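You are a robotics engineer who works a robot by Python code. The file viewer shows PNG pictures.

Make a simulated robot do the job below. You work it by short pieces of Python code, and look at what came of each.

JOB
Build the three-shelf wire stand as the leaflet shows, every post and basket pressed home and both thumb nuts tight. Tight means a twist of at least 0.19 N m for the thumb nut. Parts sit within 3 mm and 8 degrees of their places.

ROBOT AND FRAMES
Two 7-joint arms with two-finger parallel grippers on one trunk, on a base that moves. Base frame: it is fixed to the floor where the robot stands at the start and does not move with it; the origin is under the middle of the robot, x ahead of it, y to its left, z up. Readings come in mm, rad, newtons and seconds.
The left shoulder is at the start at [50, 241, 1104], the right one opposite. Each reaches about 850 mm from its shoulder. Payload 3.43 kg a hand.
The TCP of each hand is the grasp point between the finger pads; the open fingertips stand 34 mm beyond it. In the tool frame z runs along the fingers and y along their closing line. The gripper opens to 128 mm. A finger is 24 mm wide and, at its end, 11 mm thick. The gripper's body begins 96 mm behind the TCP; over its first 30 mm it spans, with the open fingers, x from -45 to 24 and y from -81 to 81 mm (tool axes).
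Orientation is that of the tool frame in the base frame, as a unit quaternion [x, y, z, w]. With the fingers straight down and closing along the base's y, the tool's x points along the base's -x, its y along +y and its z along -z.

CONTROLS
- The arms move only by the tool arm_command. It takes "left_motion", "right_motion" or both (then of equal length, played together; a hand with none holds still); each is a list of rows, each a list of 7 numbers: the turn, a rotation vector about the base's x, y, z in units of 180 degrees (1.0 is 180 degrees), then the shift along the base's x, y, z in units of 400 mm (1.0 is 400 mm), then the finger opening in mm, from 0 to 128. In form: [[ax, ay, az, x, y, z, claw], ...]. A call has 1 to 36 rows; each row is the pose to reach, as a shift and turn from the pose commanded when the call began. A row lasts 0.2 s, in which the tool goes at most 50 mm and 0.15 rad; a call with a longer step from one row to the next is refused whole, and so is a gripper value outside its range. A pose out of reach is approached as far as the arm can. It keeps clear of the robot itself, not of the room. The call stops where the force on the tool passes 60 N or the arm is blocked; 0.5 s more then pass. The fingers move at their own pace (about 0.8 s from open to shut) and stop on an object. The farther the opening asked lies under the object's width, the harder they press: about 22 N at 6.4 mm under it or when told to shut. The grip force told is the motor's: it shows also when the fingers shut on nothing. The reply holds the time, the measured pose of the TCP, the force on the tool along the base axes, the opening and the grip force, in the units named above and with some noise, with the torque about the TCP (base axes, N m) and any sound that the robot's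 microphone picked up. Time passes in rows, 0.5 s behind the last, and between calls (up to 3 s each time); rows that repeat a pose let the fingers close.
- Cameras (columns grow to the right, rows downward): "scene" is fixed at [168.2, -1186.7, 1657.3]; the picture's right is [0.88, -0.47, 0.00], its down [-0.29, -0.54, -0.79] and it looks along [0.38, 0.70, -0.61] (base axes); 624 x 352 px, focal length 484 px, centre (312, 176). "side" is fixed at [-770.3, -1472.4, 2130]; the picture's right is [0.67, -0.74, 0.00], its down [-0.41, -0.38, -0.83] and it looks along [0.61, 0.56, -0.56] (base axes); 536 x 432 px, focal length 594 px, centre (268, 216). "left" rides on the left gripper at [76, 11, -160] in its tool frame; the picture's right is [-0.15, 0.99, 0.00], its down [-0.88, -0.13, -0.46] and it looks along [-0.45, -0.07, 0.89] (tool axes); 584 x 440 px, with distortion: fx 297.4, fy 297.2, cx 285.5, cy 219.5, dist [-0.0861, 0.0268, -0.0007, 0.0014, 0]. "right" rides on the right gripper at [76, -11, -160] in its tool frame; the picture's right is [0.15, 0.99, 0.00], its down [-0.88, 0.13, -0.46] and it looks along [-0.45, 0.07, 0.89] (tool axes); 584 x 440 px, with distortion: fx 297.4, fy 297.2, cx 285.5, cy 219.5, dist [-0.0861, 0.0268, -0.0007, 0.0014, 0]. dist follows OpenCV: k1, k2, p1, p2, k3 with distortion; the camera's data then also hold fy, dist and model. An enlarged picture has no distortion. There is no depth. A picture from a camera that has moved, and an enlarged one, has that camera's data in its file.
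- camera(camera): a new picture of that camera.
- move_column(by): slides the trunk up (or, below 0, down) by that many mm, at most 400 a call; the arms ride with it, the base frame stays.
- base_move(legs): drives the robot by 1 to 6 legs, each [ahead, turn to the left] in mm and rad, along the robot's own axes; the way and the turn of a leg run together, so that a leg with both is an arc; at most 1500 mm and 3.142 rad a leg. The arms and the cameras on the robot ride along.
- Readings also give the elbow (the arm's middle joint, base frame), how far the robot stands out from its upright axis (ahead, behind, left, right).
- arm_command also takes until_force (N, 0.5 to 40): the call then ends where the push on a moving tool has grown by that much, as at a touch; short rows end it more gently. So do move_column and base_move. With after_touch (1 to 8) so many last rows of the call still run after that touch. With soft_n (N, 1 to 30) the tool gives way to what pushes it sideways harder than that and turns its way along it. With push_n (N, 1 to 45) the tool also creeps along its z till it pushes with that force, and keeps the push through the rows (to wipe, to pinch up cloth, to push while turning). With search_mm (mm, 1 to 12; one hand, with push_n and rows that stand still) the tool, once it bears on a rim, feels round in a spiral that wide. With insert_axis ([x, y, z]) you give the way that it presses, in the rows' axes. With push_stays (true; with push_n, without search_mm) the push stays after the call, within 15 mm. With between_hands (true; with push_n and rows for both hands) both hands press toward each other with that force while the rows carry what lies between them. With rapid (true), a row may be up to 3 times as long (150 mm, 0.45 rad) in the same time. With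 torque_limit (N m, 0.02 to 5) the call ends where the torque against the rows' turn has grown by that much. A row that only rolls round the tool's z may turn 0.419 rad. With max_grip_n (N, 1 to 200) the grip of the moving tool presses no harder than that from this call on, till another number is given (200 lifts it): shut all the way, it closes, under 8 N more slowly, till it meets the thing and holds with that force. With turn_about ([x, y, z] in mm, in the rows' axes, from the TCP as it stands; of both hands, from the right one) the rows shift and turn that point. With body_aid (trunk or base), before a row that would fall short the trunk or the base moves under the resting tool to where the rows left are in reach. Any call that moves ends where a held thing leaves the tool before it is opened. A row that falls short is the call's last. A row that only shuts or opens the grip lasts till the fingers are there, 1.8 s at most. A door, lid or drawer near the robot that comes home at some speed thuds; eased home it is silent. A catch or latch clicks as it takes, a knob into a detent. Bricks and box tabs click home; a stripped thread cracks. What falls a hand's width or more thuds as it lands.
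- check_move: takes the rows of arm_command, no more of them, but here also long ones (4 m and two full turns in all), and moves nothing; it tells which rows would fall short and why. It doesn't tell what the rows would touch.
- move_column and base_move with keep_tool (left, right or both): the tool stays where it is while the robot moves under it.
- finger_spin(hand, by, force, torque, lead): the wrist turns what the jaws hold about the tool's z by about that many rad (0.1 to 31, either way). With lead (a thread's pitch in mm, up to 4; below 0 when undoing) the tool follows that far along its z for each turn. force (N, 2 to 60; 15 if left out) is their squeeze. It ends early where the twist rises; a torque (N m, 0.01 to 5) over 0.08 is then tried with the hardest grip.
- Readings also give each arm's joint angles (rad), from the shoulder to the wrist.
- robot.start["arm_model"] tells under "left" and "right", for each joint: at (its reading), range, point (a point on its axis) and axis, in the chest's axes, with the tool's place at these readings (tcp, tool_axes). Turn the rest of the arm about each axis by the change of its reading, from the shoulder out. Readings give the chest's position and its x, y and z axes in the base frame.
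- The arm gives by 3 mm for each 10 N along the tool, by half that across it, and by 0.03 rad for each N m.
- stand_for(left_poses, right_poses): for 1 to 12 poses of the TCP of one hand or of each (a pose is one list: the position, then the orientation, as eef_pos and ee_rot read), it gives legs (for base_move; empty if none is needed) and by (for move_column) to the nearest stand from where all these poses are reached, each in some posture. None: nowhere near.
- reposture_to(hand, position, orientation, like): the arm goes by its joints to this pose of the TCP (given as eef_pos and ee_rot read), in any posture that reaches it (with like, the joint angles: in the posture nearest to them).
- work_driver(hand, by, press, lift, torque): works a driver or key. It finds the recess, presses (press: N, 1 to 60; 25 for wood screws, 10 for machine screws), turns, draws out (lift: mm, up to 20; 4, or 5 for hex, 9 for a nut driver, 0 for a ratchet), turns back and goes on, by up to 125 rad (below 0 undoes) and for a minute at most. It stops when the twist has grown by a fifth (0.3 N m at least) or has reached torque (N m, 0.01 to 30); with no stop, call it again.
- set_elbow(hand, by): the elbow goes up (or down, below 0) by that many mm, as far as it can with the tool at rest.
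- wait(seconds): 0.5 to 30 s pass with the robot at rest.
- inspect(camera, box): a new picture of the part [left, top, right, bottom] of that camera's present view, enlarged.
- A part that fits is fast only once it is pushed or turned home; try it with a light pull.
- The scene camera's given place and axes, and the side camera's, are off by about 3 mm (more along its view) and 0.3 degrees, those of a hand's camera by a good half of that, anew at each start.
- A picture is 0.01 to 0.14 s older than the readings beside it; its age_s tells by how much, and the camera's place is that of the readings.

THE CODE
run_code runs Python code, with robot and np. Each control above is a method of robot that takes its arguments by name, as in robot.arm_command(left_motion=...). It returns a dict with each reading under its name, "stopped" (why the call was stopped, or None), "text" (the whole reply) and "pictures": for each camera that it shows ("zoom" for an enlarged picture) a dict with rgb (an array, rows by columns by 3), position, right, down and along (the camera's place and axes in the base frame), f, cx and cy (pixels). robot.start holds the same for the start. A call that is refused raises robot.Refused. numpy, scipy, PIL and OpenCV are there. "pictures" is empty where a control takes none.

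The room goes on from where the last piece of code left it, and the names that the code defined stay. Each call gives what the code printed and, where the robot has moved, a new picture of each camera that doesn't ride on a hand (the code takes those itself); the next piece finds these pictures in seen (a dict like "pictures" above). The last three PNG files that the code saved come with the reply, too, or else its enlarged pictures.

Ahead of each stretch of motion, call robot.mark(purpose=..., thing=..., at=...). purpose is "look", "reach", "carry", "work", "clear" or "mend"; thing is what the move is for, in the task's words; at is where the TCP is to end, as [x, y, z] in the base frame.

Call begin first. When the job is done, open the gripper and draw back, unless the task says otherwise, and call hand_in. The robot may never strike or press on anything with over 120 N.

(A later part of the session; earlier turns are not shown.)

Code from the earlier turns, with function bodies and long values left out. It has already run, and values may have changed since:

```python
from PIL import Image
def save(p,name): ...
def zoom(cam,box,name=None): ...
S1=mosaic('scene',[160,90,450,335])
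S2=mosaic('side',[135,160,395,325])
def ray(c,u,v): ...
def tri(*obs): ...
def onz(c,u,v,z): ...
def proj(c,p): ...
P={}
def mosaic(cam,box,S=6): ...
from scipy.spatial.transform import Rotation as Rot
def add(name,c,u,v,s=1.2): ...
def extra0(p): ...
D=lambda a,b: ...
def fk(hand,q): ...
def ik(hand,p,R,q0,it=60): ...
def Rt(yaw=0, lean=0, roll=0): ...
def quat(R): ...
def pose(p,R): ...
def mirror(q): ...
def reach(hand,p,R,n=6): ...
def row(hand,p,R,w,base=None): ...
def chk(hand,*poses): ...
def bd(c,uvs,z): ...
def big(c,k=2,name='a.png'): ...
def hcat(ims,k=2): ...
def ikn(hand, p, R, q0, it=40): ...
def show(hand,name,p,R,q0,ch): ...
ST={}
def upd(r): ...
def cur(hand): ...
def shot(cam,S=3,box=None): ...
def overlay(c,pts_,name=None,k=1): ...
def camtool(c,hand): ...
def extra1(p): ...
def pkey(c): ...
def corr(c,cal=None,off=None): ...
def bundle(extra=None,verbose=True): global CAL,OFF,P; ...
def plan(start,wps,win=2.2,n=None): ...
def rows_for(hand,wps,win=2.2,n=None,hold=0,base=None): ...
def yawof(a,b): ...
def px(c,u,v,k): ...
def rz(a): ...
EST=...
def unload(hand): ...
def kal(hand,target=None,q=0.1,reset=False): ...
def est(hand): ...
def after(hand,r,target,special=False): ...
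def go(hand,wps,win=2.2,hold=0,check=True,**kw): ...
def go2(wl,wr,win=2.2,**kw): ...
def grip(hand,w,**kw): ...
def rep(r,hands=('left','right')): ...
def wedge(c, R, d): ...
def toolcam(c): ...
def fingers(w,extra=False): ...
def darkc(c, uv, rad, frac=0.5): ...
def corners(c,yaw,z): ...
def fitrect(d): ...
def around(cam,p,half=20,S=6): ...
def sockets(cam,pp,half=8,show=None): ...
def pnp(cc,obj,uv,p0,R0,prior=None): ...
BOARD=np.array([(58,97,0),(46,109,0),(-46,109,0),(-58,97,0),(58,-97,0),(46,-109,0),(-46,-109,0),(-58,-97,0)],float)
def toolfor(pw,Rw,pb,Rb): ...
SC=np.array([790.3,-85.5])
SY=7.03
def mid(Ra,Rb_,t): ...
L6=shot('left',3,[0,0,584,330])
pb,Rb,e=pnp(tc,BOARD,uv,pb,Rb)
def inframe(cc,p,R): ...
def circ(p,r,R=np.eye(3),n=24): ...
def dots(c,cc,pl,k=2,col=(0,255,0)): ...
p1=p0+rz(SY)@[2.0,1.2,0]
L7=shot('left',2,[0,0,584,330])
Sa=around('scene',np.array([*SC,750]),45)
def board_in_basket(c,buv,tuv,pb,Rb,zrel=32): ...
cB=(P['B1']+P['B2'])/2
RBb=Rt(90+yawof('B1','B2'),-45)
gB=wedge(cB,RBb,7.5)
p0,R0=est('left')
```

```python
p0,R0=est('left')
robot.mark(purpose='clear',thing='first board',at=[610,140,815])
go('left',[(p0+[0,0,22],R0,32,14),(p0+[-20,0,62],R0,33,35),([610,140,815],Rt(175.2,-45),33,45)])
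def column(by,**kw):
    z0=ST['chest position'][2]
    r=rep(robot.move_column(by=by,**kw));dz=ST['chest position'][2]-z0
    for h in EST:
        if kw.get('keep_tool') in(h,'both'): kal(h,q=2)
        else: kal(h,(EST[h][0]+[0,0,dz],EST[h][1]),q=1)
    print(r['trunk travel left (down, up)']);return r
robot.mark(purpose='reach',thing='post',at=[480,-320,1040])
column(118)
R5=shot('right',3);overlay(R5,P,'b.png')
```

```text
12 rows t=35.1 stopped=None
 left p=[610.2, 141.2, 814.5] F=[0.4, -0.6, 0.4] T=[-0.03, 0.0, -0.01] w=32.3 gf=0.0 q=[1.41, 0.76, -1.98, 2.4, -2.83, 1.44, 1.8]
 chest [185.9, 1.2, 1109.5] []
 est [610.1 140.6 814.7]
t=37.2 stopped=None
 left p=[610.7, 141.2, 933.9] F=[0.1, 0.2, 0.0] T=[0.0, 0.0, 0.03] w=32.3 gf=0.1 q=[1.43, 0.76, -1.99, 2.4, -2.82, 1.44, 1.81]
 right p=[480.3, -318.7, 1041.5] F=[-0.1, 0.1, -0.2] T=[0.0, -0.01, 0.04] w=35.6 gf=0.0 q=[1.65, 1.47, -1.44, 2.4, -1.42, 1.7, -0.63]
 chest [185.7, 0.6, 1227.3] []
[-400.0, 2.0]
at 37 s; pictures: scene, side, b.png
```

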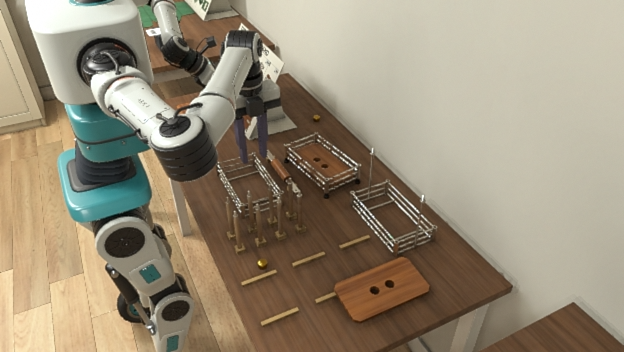

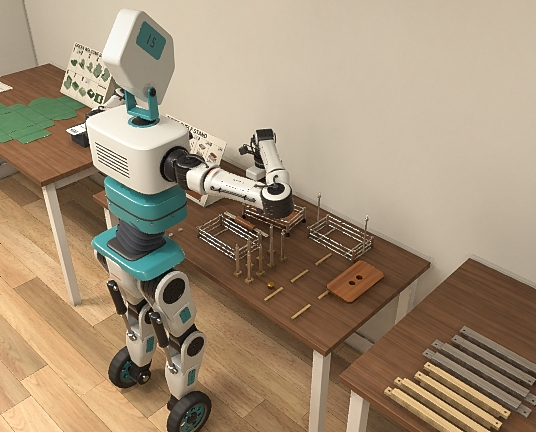

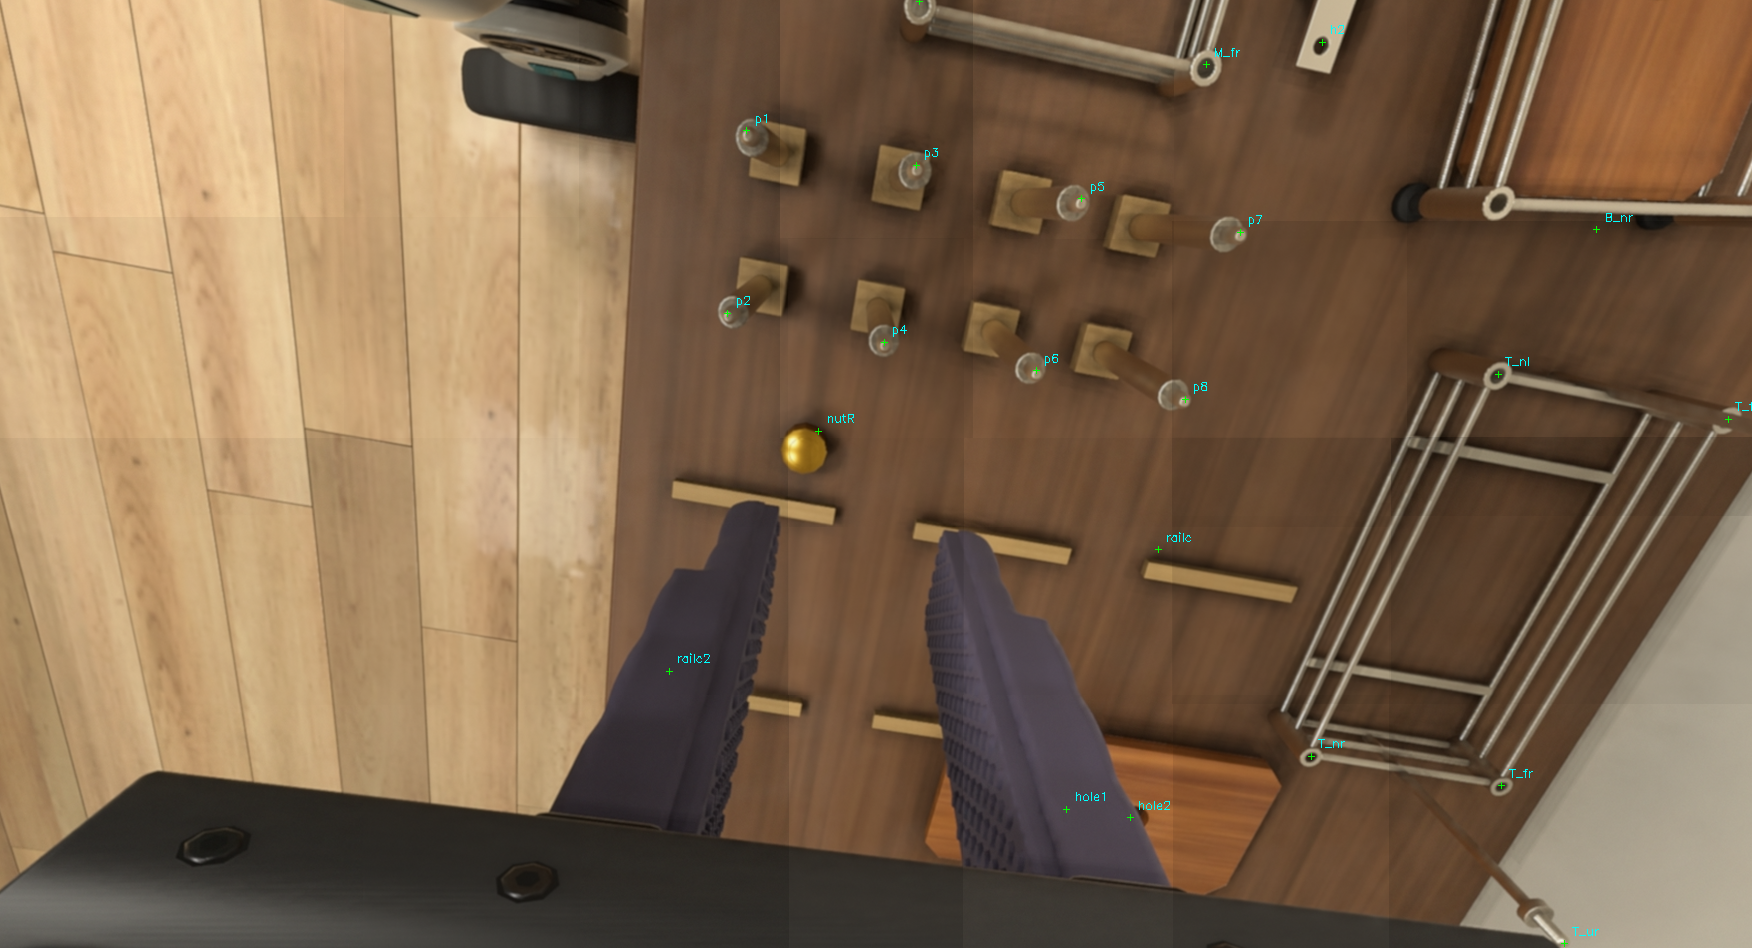

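```python
for n,uv in {'p1':(747,135.5),'p2':(727,316),'p3':(915.5,169.5),'p4':(883,345.5),'p5':(1080.5,202.5),'p6':(1036,373.5),'p7':(1240,235.5),'p8':(1184,401),'M_fr':(1206,67.5),'h2':(1321,45),'T_nl':(1497,375.5),'T_nr':(1310.5,757),'T_fr':(1501,786.5)}.items(): add(n,R5,*uv,1.2)
add('T_fl',L6,1514.5,257,1.2);add('T_nl',L6,1598,651,1.2)
s=bundle(extra1)
for k in sorted(P): print(k,P[k],end='; ')
print()
c=mosaic('scene',[226,205,252,256]);cc=corr(c)
p=P['p2'];im=dots(c,cc,circ([p[0],p[1],831],6)+circ([p[0],p[1],715],6)+[p,[p[0],p[1],700]],4)
Image.fromarray(im).save('a.png')
print('nutR',tri((corr(R5),804,451),(corr(S1),614,1031),(corr(S2),816,745)))
S7=mosaic('scene',[40,130,230,352],4);S8=mosaic('side',[80,190,230,432],4)
Image.fromarray(hcat([S7['rgb'],S8['rgb']],1)).save('b.png')
```

```text
{'scene': array([ 0. , -1.7, -0.4, -1.6,  1.6,  0.8]), 'side': array([-0.6,  1.2, -1.8, -0.7,  0.5,  1.5]), 'left': array([-1. ,  0.7,  0.7,  0.8, -0.9, -1.1]), 'right': array([-1.9,  1.1, -3.1,  0.3,  1.8, -1.9])}
{('left', 352.5): array([-0.3, -0.1, -0.3, -0.2,  0.6, -0.3]), ('left', 490.8): array([-0.1,  0. , -0.3, -0. , -0. ,  0.3]), ('left', 539.9): array([ 0.5, -0.1,  0.6,  0.1, -1.1,  0.2]), ('left', 717.3): array([-0.1,  0.2,  0. ,  0.3,  0.2, -0.3]), ('right', 228.2): array([-0.7,  0.1, -0.2, -0.1,  1.1, -0.2]), ('right', 468.3): array([ 0.3, -0. , -0. , -0.1, -0.4, -0.3]), ('right', 754.1): array([ 0.1, -0. , -0.1,  0.2, -0.2,  0.4])}
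A1 [479.5 251.9 711.8]; A2 [523.3 250.7 711.9]; B1 [537.6 424.  711.9]; B2 [541.4 467.9 711.9]; B_fl [885.7  30.2 770.7]; B_fr [ 913.1 -194.2  770.7]; B_nl [762.6  15.2 770.7]; B_nr [ 790.  -209.2  770.7]; M_fl [613.9  52.5 750.5]; M_fr [ 608.1 -173.4  750.5]; M_nl [489.9  55.7 750.5]; M_nr [ 484.1 -170.3  750.5]; T_fl [ 914.8 -277.1  750.5]; T_fr [ 908.9 -503.   750.5]; T_nl [ 790.8 -273.9  750.5]; T_nr [ 784.9 -499.8  750.5]; T_ul [ 852.1 -273.   888.9]; T_ur [ 846.4 -504.9  888.9]; h1 [671.8  79.2 721.1]; h2 [ 665.8 -152.9  721. ]; hole1 [ 662.5 -583.6  716.9]; hole2 [ 706.8 -584.6  716.4]; nutL [949.3 225.1 704.7]; nutR [ 465.4 -361.   708.8]; p1 [ 428.3 -230.9  843.4]; p2 [ 426.6 -290.9  843.5]; p3 [ 488.2 -232.3  843.5]; p4 [ 486.6 -292.4  843.4]; p5 [ 548.4 -233.8  843.4]; p6 [ 546.7 -293.7  843.5]; p7 [ 608.3 -235.5  843.5]; p8 [ 607.  -295.4  843.4]; railc [ 678.  -405.6  690.2]; railc2 [ 389.7 -532.2  692. ]; w [468.4 143.6 709.9]; w2 [418.4 144.9 709.9]; 
nutR (array([ 458.8, -369.7,  717. ]), [0.37071429509800147, 0.4873348658989916, 0.3873573572895221])
at 37 s; pictures: a.png, b.png
```

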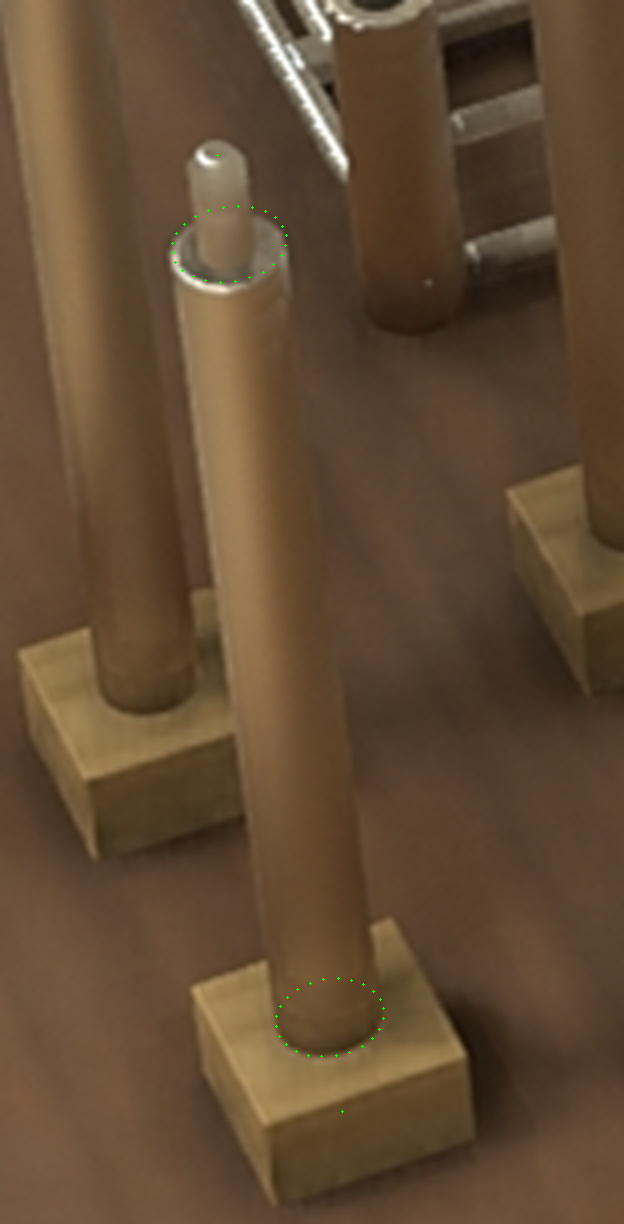

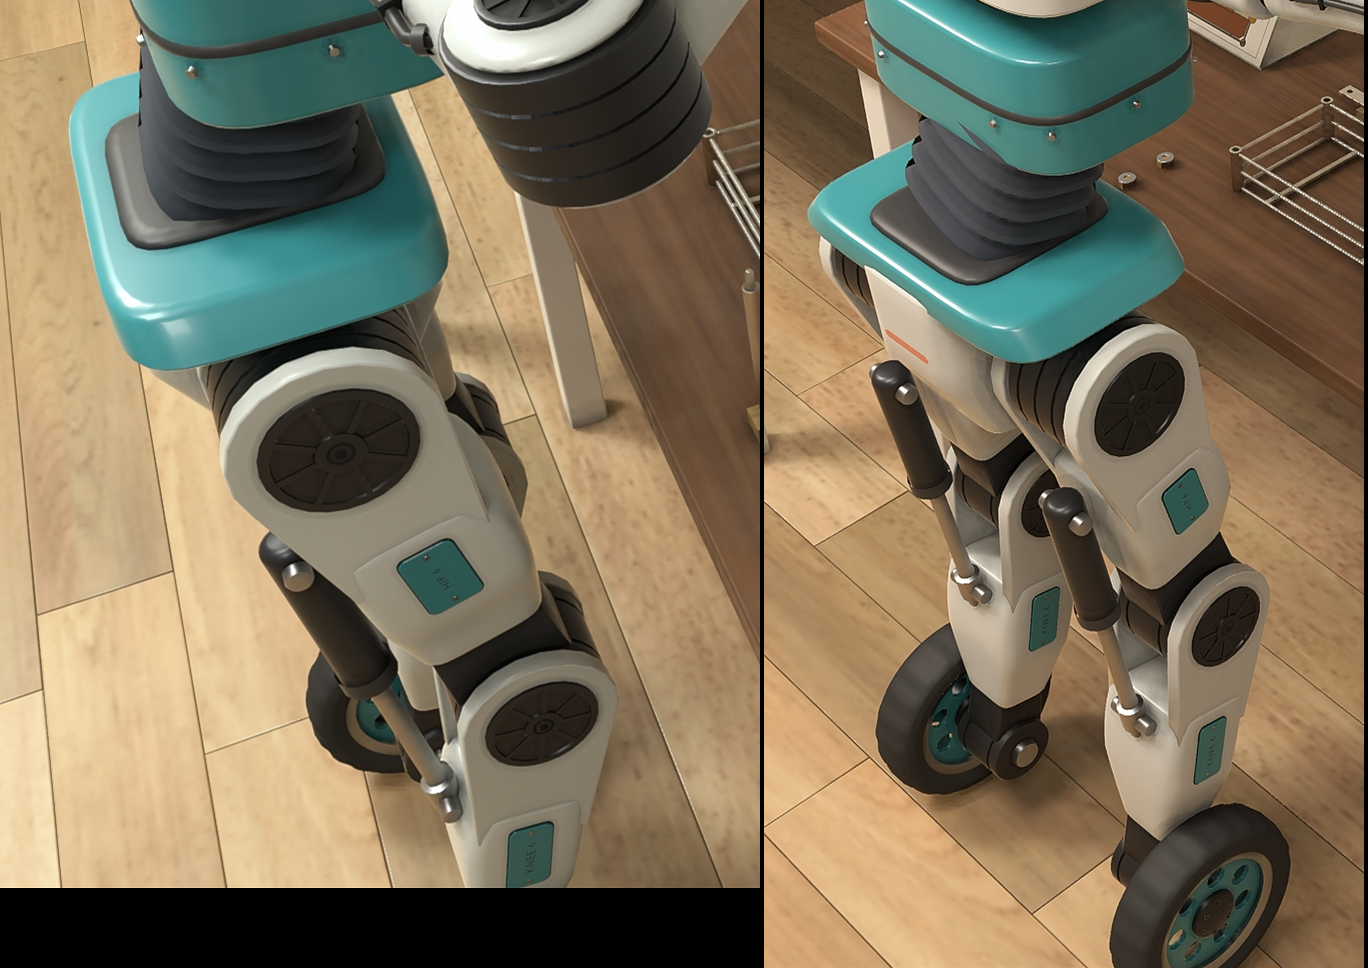

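```python
print('hip',tri((corr(S7),340,455),(corr(S8),376,404)),'knee',tri((corr(S7),543,725),(corr(S8),462,625)))
RF=Rt(0,30)
g=np.array([*P['p7'][:2],800.])
robot.mark(purpose='reach',thing='post 1',at=list(g))
go('right',[(g+[-45,0,100],RF,36,45),(g,RF,30,22)])
R6=shot('right',3,[120,0,470,300]);tc=toolcam(R6)
def postpts(p,ax,z0=-84,z1=30):
    ax=np.array(ax,float);u=np.cross(ax,[0,1,0]);u/=np.linalg.norm(u);R=np.array([u,np.cross(ax,u),ax]).T
    return circ(p+ax*z0,6,R)+circ(p+ax*z1,6,R)+circ(p+ax*(z1+11),3,R,12)+circ(p+ax*(z0-11),3,R,12)
Image.fromarray(dots(R6,tc,postpts(np.zeros(3),RF.T@[0,0,1]),1)).save('a.png')
```

```text
hip (array([ 159.5, -190.6,  769.3]), [1.415326295067647, 1.4153262950677925]) knee (array([ 234.4, -184.7,  438.5]), [1.0131208798197935, 1.0131208798197027])
20 rows t=41.6 stopped=None
 right p=[608.7, -235.9, 800.2] F=[-0.8, -0.2, 0.4] T=[0.01, 0.02, -0.01] w=31.0 gf=0.1 q=[1.16, 0.98, -1.93, 2.1, -2.76, 1.05, -1.56]
 chest [185.0, 1.3, 1226.9] []
 est [ 608.5 -235.7  800.1]
at 42 s; pictures: scene, side, a.png
```

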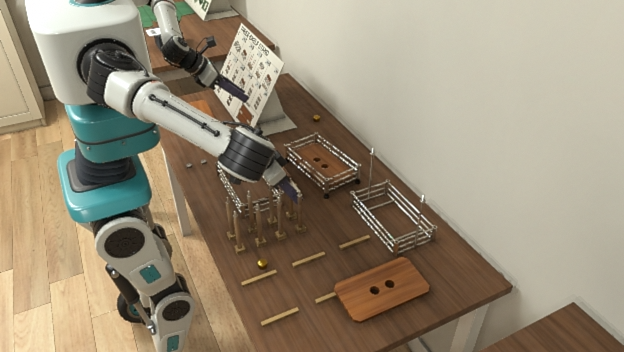

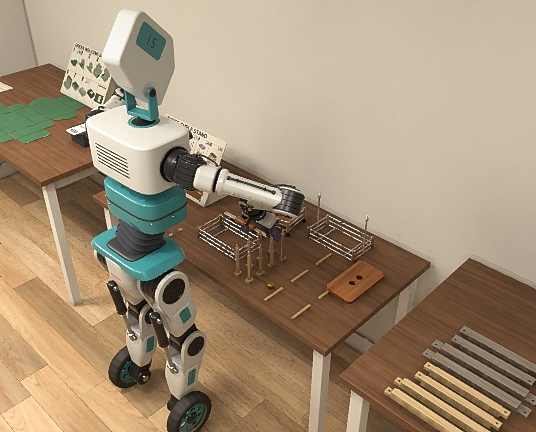

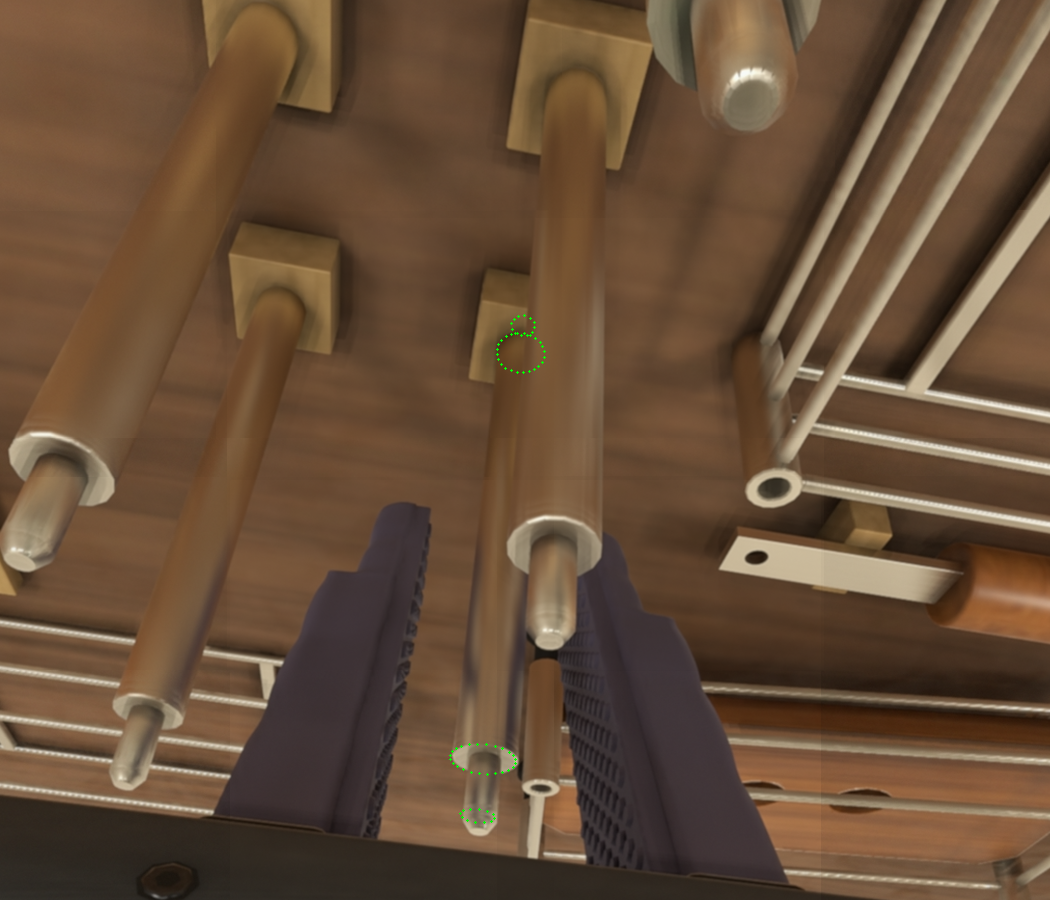

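```python
d=sockets('scene',{k:v for k,v in corners(SC,SY,770.6).items() if k!='nl'});print(d);SC,SY,e=fitrect(d);print(SC,SY,e)
ZB=770.6
CB=corners(SC,SY,ZB)
grip('right',0)
RP=Rt(15,30)
robot.mark(purpose='carry',thing='post 1',at=list(CB['fl']+[0,0,84]))
h=CB['fl']+[0,0,104]
go('right',[(g+[0,0,22],RF,0,10),(g+[5,5,100],RF,0,35),(h+[0,0,28],RP,0,42),(h,RP,0,14)])
def look_post(tgt,cams=('right','scene'),half=14,tipoff=-98,name='a.png'):
    p,R=est('right');ims=[];out={}
    for cam in cams:
        if cam=='right':
            c=around(cam,tgt+[0,0,10],28);cc=corr(c);k=2
        else:
            c=around(cam,tgt+[0,0,10],half);cc=corr(c);k=4
        pl=circ(tgt,6)+circ(p+[0,0,tipoff+14],6)+circ(p+[0,0,tipoff+3],3,n=12)
        ims.append(dots(c,cc,pl,k));out[cam]=c
    Image.fromarray(hcat(ims,1)).save(name);return out
V=look_post(CB['fl'],('right','scene','left'))
```

```text
{'fl': array([838.3,  35.6, 770.6]), 'nr': array([ 742.7, -204.4,  770.6]), 'fr': array([ 866. , -189. ,  770.6])}
[790.5 -84.4] 7.056250614316721 0.27198038559379256
t=42.3 stopped=None
 right p=[608.3, -235.6, 801.1] F=[-0.3, 0.3, 0.0] T=[0.01, -0.01, -0.02] w=10.9 gf=22.5 q=[1.16, 0.98, -1.93, 2.1, -2.76, 1.05, -1.56]
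 chest [185.0, 1.3, 1226.9] ['left_mean force: [0.17, 0.01, 0.04]', 'right_mean force: [0.12, 0.31, 0.18]']
17 rows t=46.1 stopped=None
 right p=[838.4, 35.4, 874.3] F=[-0.4, 0.6, -0.9] T=[-0.01, -0.02, -0.02] w=10.8 gf=21.6 q=[1.32, -0.01, -1.7, 0.9, -2.09, 0.94, -2.29]
 chest [185.9, 1.2, 1232.6] []
 est [838.3  35.4 874.5]
at 46 s; pictures: scene, side
```

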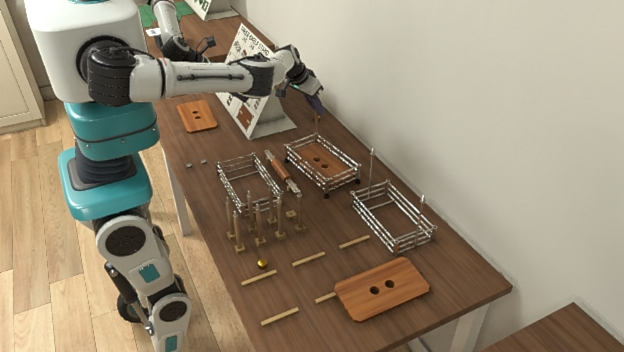

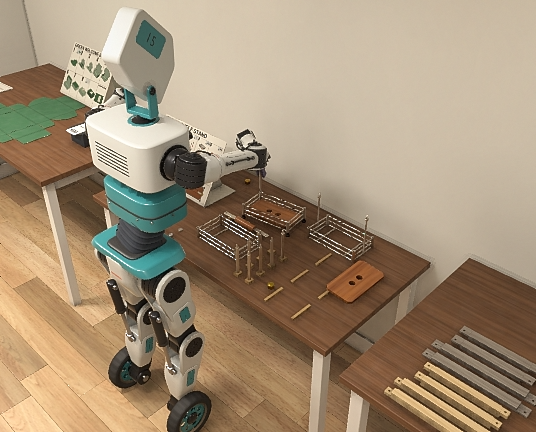

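View /workdir/runs/start0/a.png

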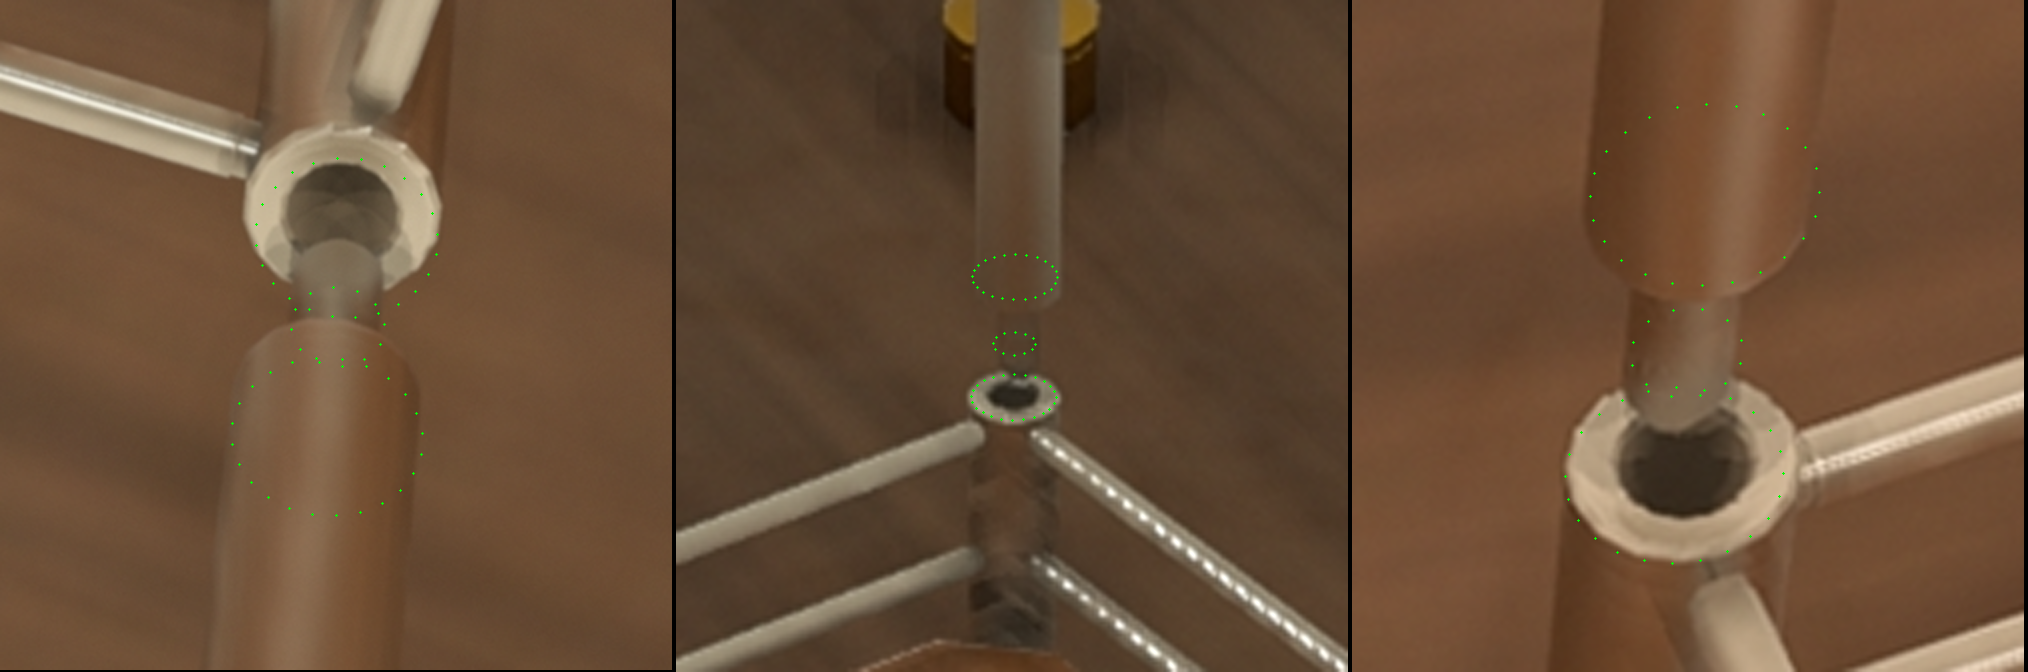

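```python
p0,R0=est('right')
robot.mark(purpose='work',thing='post 1',at=list(p0-[0,0,18]))
r=go('right',[(p0+[-0.3,0.2,-21],R0,0,3)],win=1,until_force=8)
V=look_post(CB['fl'],('right','scene','left'),tipoff=-100,name='b.png')
```

```text
9 rows t=48.1 stopped=None
 right p=[838.7, 34.9, 858.1] F=[0.1, -0.8, 6.9] T=[-0.04, 0.15, 0.04] w=10.9 gf=22.2 q=[1.29, -0.02, -1.71, 0.86, -2.1, 0.9, -2.3]
 chest [186.1, 0.4, 1231.6] ['heard: snap']
 est [838.4  35.4 854.5]
at 48 s; pictures: scene, side
```

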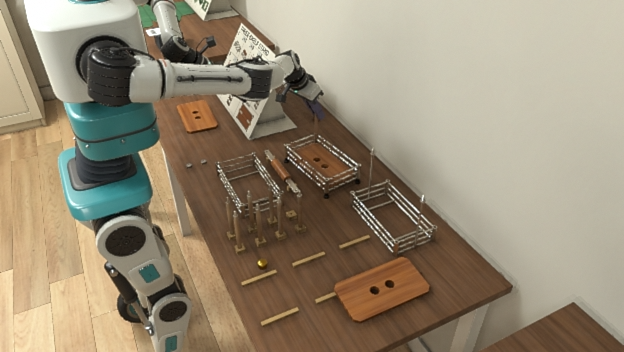

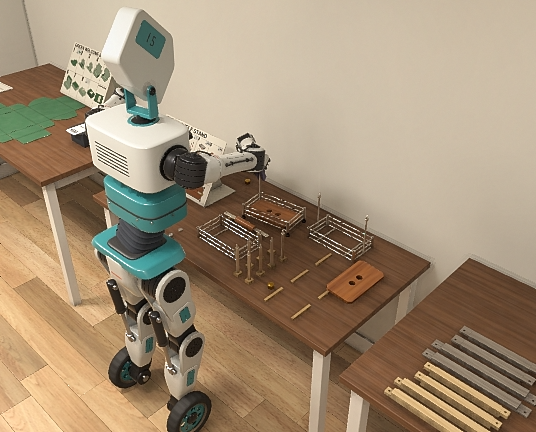

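View /workdir/runs/start0/b.png

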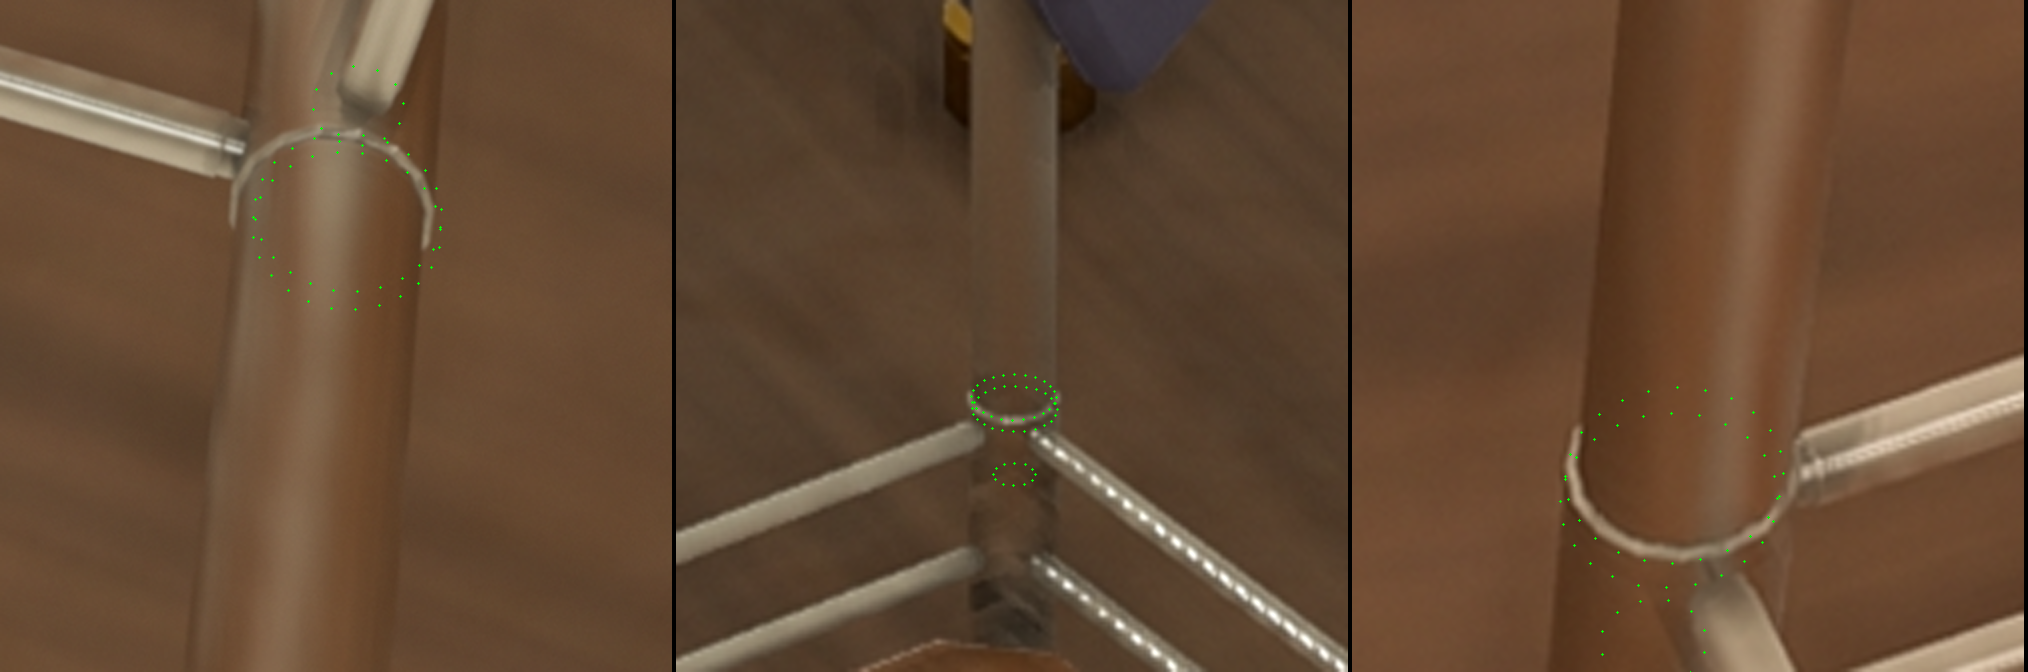

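```python
def look_post(tgt,cams=('right','scene'),tipoff=-100,name='a.png'):
    p,R=est('right');ims=[];out={}
    for cam in cams:
        if cam in('right','left'): c=around(cam,tgt+[0,0,6],24 if cam=='right' else 16);k=2 if cam=='right' else 3
        else: c=around(cam,tgt+[0,0,6],12);k=4
        cc=corr(c)
        pl=circ(tgt,6.5)+circ(p+[0,0,tipoff+14],6)
        ims.append(dots(c,cc,pl,k));out[cam]=c
    Image.fromarray(hcat(ims,1)).save(name);return out
p0,R0=est('right')
r=go('right',[(p0+[0,0,6],R0,0,3)],win=1,hold=2,until_force=12)
V=look_post(CB['fl'],('right','scene','left'),name='b.png')
```

```text
5 rows t=49.3 stopped=None
 right p=[836.7, 33.8, 857.5] F=[-0.3, -0.8, -4.3] T=[0.06, 0.03, 0.0] w=10.9 gf=22.2 q=[1.3, -0.02, -1.71, 0.87, -2.1, 0.91, -2.29]
 chest [186.1, 0.1, 1232.1] ['left_mean force: [-0.1, 0.09, -0.22]', 'right_mean force: [-0.28, -0.57, -2.98]']
 est [837.8  34.9 859.9]
at 49 s; pictures: scene, side, b.png
```

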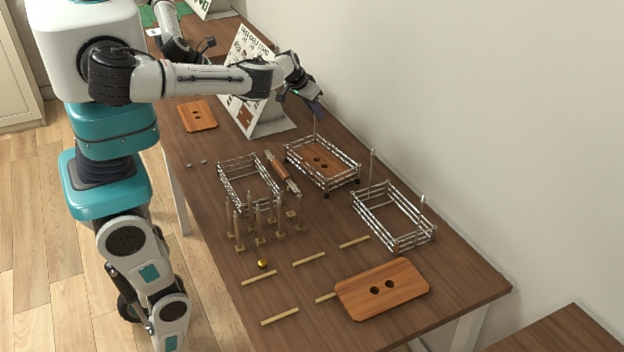

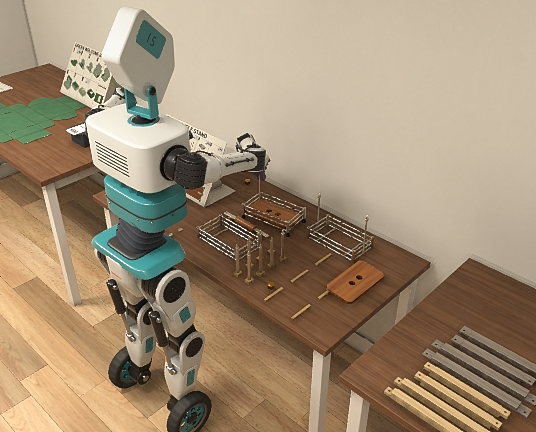

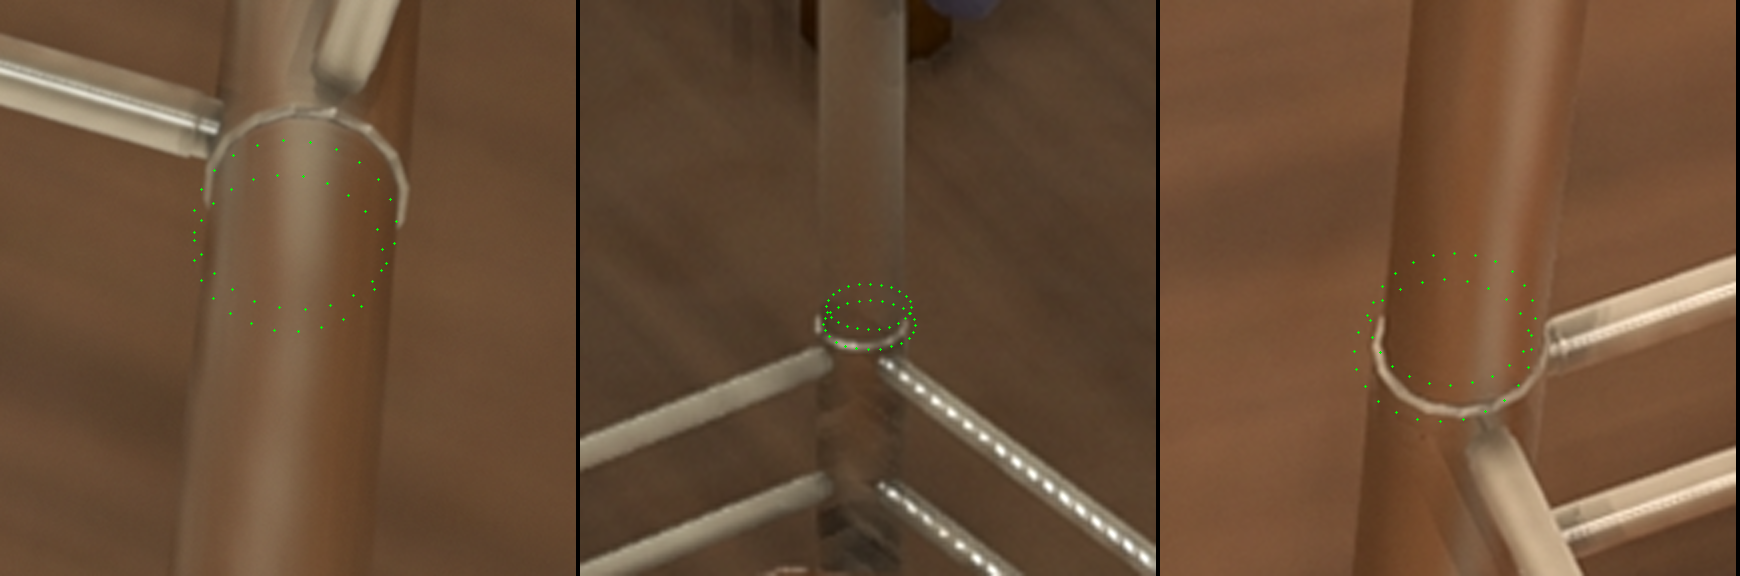

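```python
def view_grasp(R,name='a.png'):
    c=shot('right',3,[150,40,430,300]);Image.fromarray(dots(c,toolcam(c),postpts(np.zeros(3),R.T@[0,0,1],z0=-85,z1=29),1)).save(name);return c
robot.mark(purpose='clear',thing='post 1',at=list(est('right')[0]-70*RP[:,2]))
grip('right',30)
p0,R0=est('right')
g=np.array([*P['p5'][:2],800.]);RF=Rt(-12,30)
robot.mark(purpose='reach',thing='post 2',at=list(g))
go('right',[(p0-70*R0[:,2],R0,34,35),(g+[0,0,105],RF,34,45),(g,RF,30,24)])
c=view_grasp(RF)
d=sockets('scene',{k:v for k,v in CB.items() if k!='fl'},show='b.png');print(d,fitrect(d))
```

```text
t=50.3 stopped=None
 right p=[839.0, 35.8, 861.4] F=[0.3, 1.4, 0.6] T=[0.0, -0.03, 0.03] w=29.9 gf=0.1 q=[1.3, -0.02, -1.71, 0.87, -2.1, 0.91, -2.29]
 chest [185.9, -0.0, 1232.2] ['left_mean force: [0.21, 0.0, 0.0]', 'right_mean force: [-0.18, -0.49, -2.03]']
17 rows t=54.1 stopped=None
 right p=[547.0, -232.6, 797.3] F=[0.4, -0.1, -0.1] T=[-0.02, -0.01, 0.02] w=30.9 gf=0.1 q=[1.28, 0.88, -2.21, 2.25, -2.87, 1.28, -1.09]
 chest [186.8, -0.7, 1228.5] []
 est [ 547.8 -233.2  798.8]
{'nl': array([714.4,  20.4, 770.6]), 'nr': array([ 742.9, -204.2,  770.6]), 'fr': array([ 866.1, -188.5,  770.6])} (array([790.2, -84.1]), np.float64(7.220967311985092), np.float64(0.25738063839926895))
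at 54 s; pictures: scene, side, a.png, b.png
```

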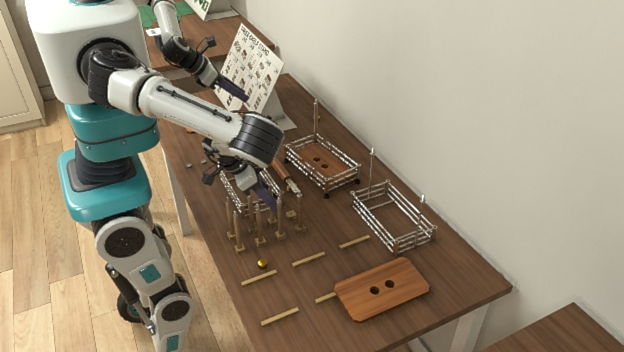

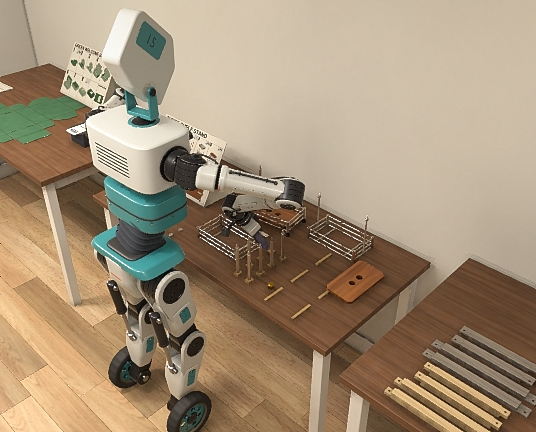

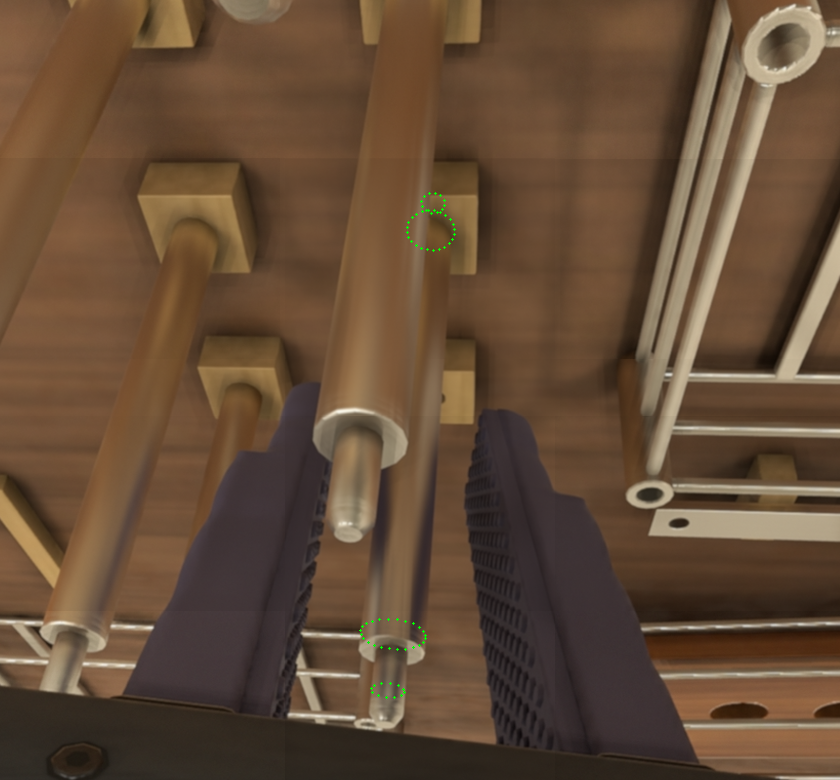

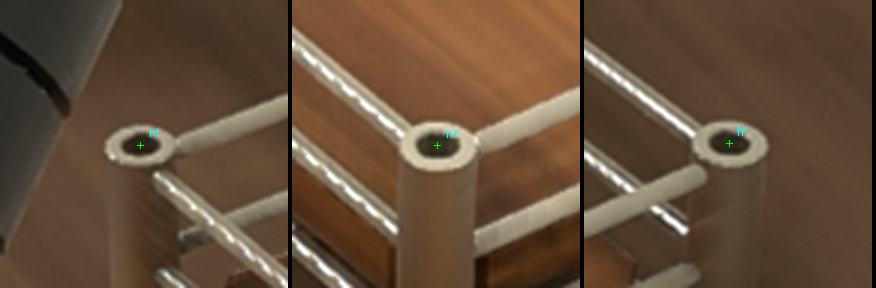

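```python
SC,SY,e=fitrect(d);CB=corners(SC,SY,ZB)
Rm=cur('right')[1];print(np.degrees(Rot.from_matrix(Rm@RF.T).as_rotvec()))
EST['right'][0]=g+[-0.2,0.2,-0.3]
grip('right',0);EST['right'][0]=g+[-0.2,0.2,-0.3];EST['right'][1]=RF
RP=Rt(0,30)
robot.mark(purpose='carry',thing='post 2',at=list(CB['fr']+[0,0,84]))
h=CB['fr']+[-1,0,103]
go('right',[(g+[0,0,22],RF,0,10),(g+[30,3,105],RF,0,35),(h+[0,0,28],RP,0,42),(h,RP,0,14)])
V=look_post(CB['fr'],('right','scene','left'),tipoff=-98)
```

```text
[ 0.2 -0.1  0.1]
t=54.8 stopped=None
 right p=[547.0, -234.0, 799.3] F=[0.3, 0.5, -0.3] T=[0.03, 0.0, -0.02] w=11.2 gf=21.8 q=[1.28, 0.88, -2.21, 2.25, -2.87, 1.28, -1.09]
 chest [186.8, -0.6, 1228.5] ['left_mean force: [0.12, -0.22, -0.26]', 'right_mean force: [0.33, 0.29, 0.01]']
16 rows t=58.3 stopped=None
 right p=[863.9, -189.9, 872.7] F=[-0.2, 0.0, -1.3] T=[-0.01, -0.01, -0.02] w=11.2 gf=21.6 q=[1.47, 0.43, -1.94, 1.14, -1.95, 0.8, -2.17]
 chest [186.1, 0.9, 1232.4] []
 est [ 864.4 -189.1  873.2]
at 58 s; pictures: scene, side, a.png
```

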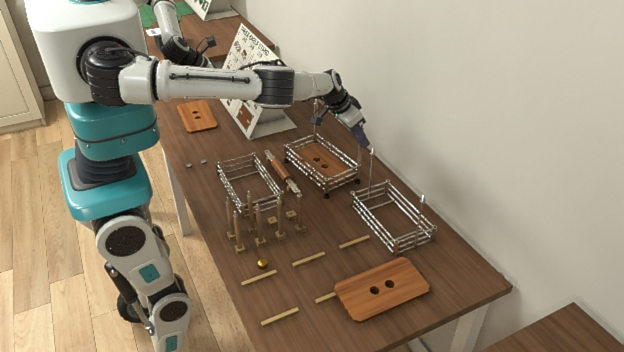

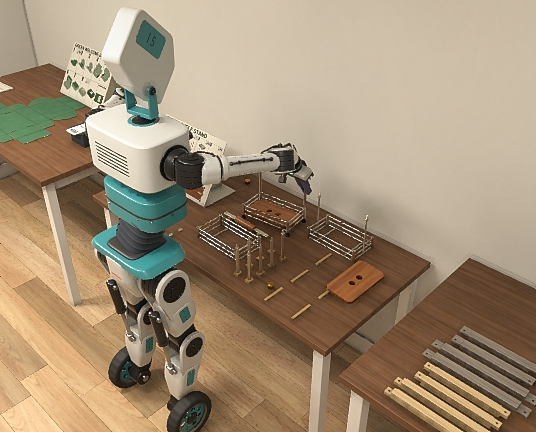

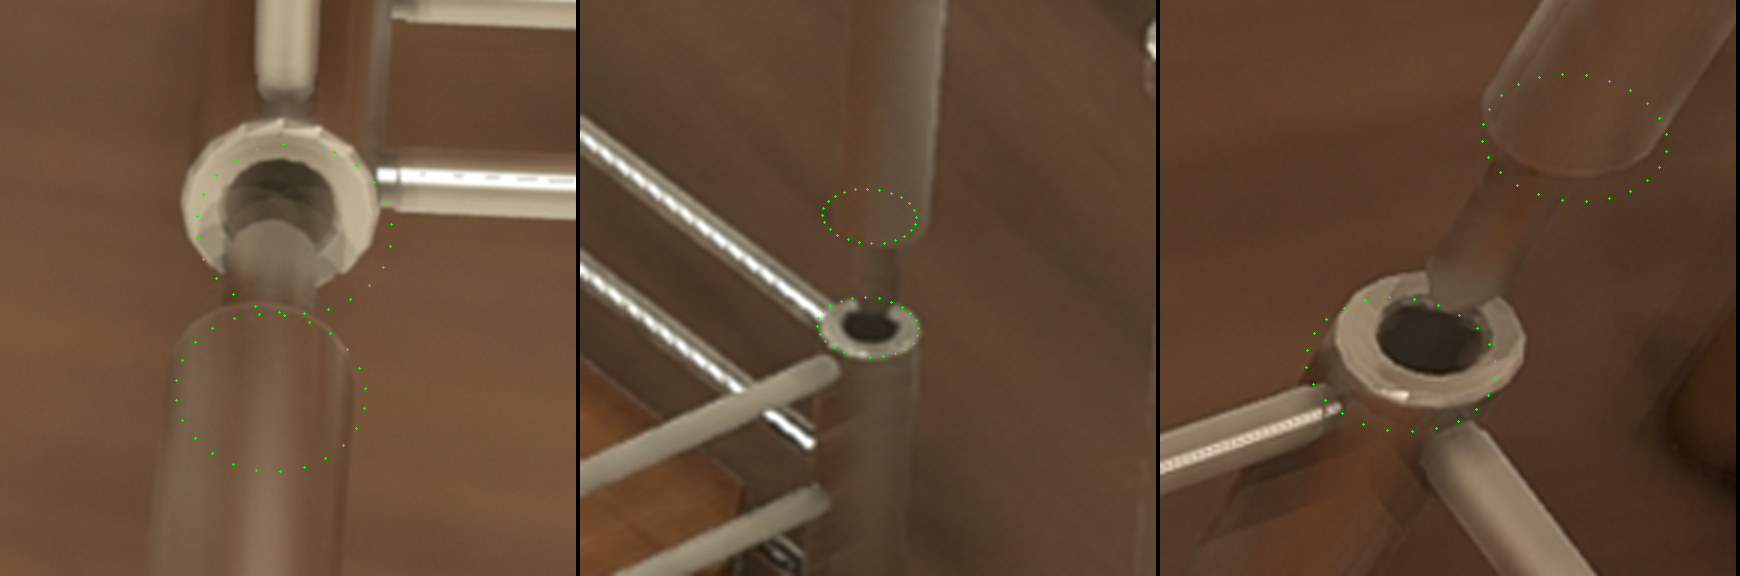

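```python
def press(dx,dy,down,uf=14,thing='post',hand='right'):
    p0,R0=est(hand);p1=p0+[dx,dy,0]
    robot.mark(purpose='work',thing=thing,at=list(p1-[0,0,down-4]))
    return go(hand,[(p1-[0,0,4],R0,0,4),(p1-[0,0,down],R0,0,4)],win=1,until_force=uf)
r=press(-0.7,0.4,22,thing='post 2')
V=look_post(CB['fr'],('right','scene','left'),tipoff=-98)
```

```text
7 rows t=59.9 stopped=None
 right p=[864.5, -189.0, 856.4] F=[0.0, 0.2, 6.7] T=[-0.07, 0.06, 0.06] w=11.2 gf=22.1 q=[1.44, 0.41, -1.94, 1.1, -1.97, 0.77, -2.16]
 chest [185.2, -0.3, 1232.4] ['heard: snap']
 est [ 864.2 -188.8  852.5]
at 60 s; pictures: scene, side, a.png
```

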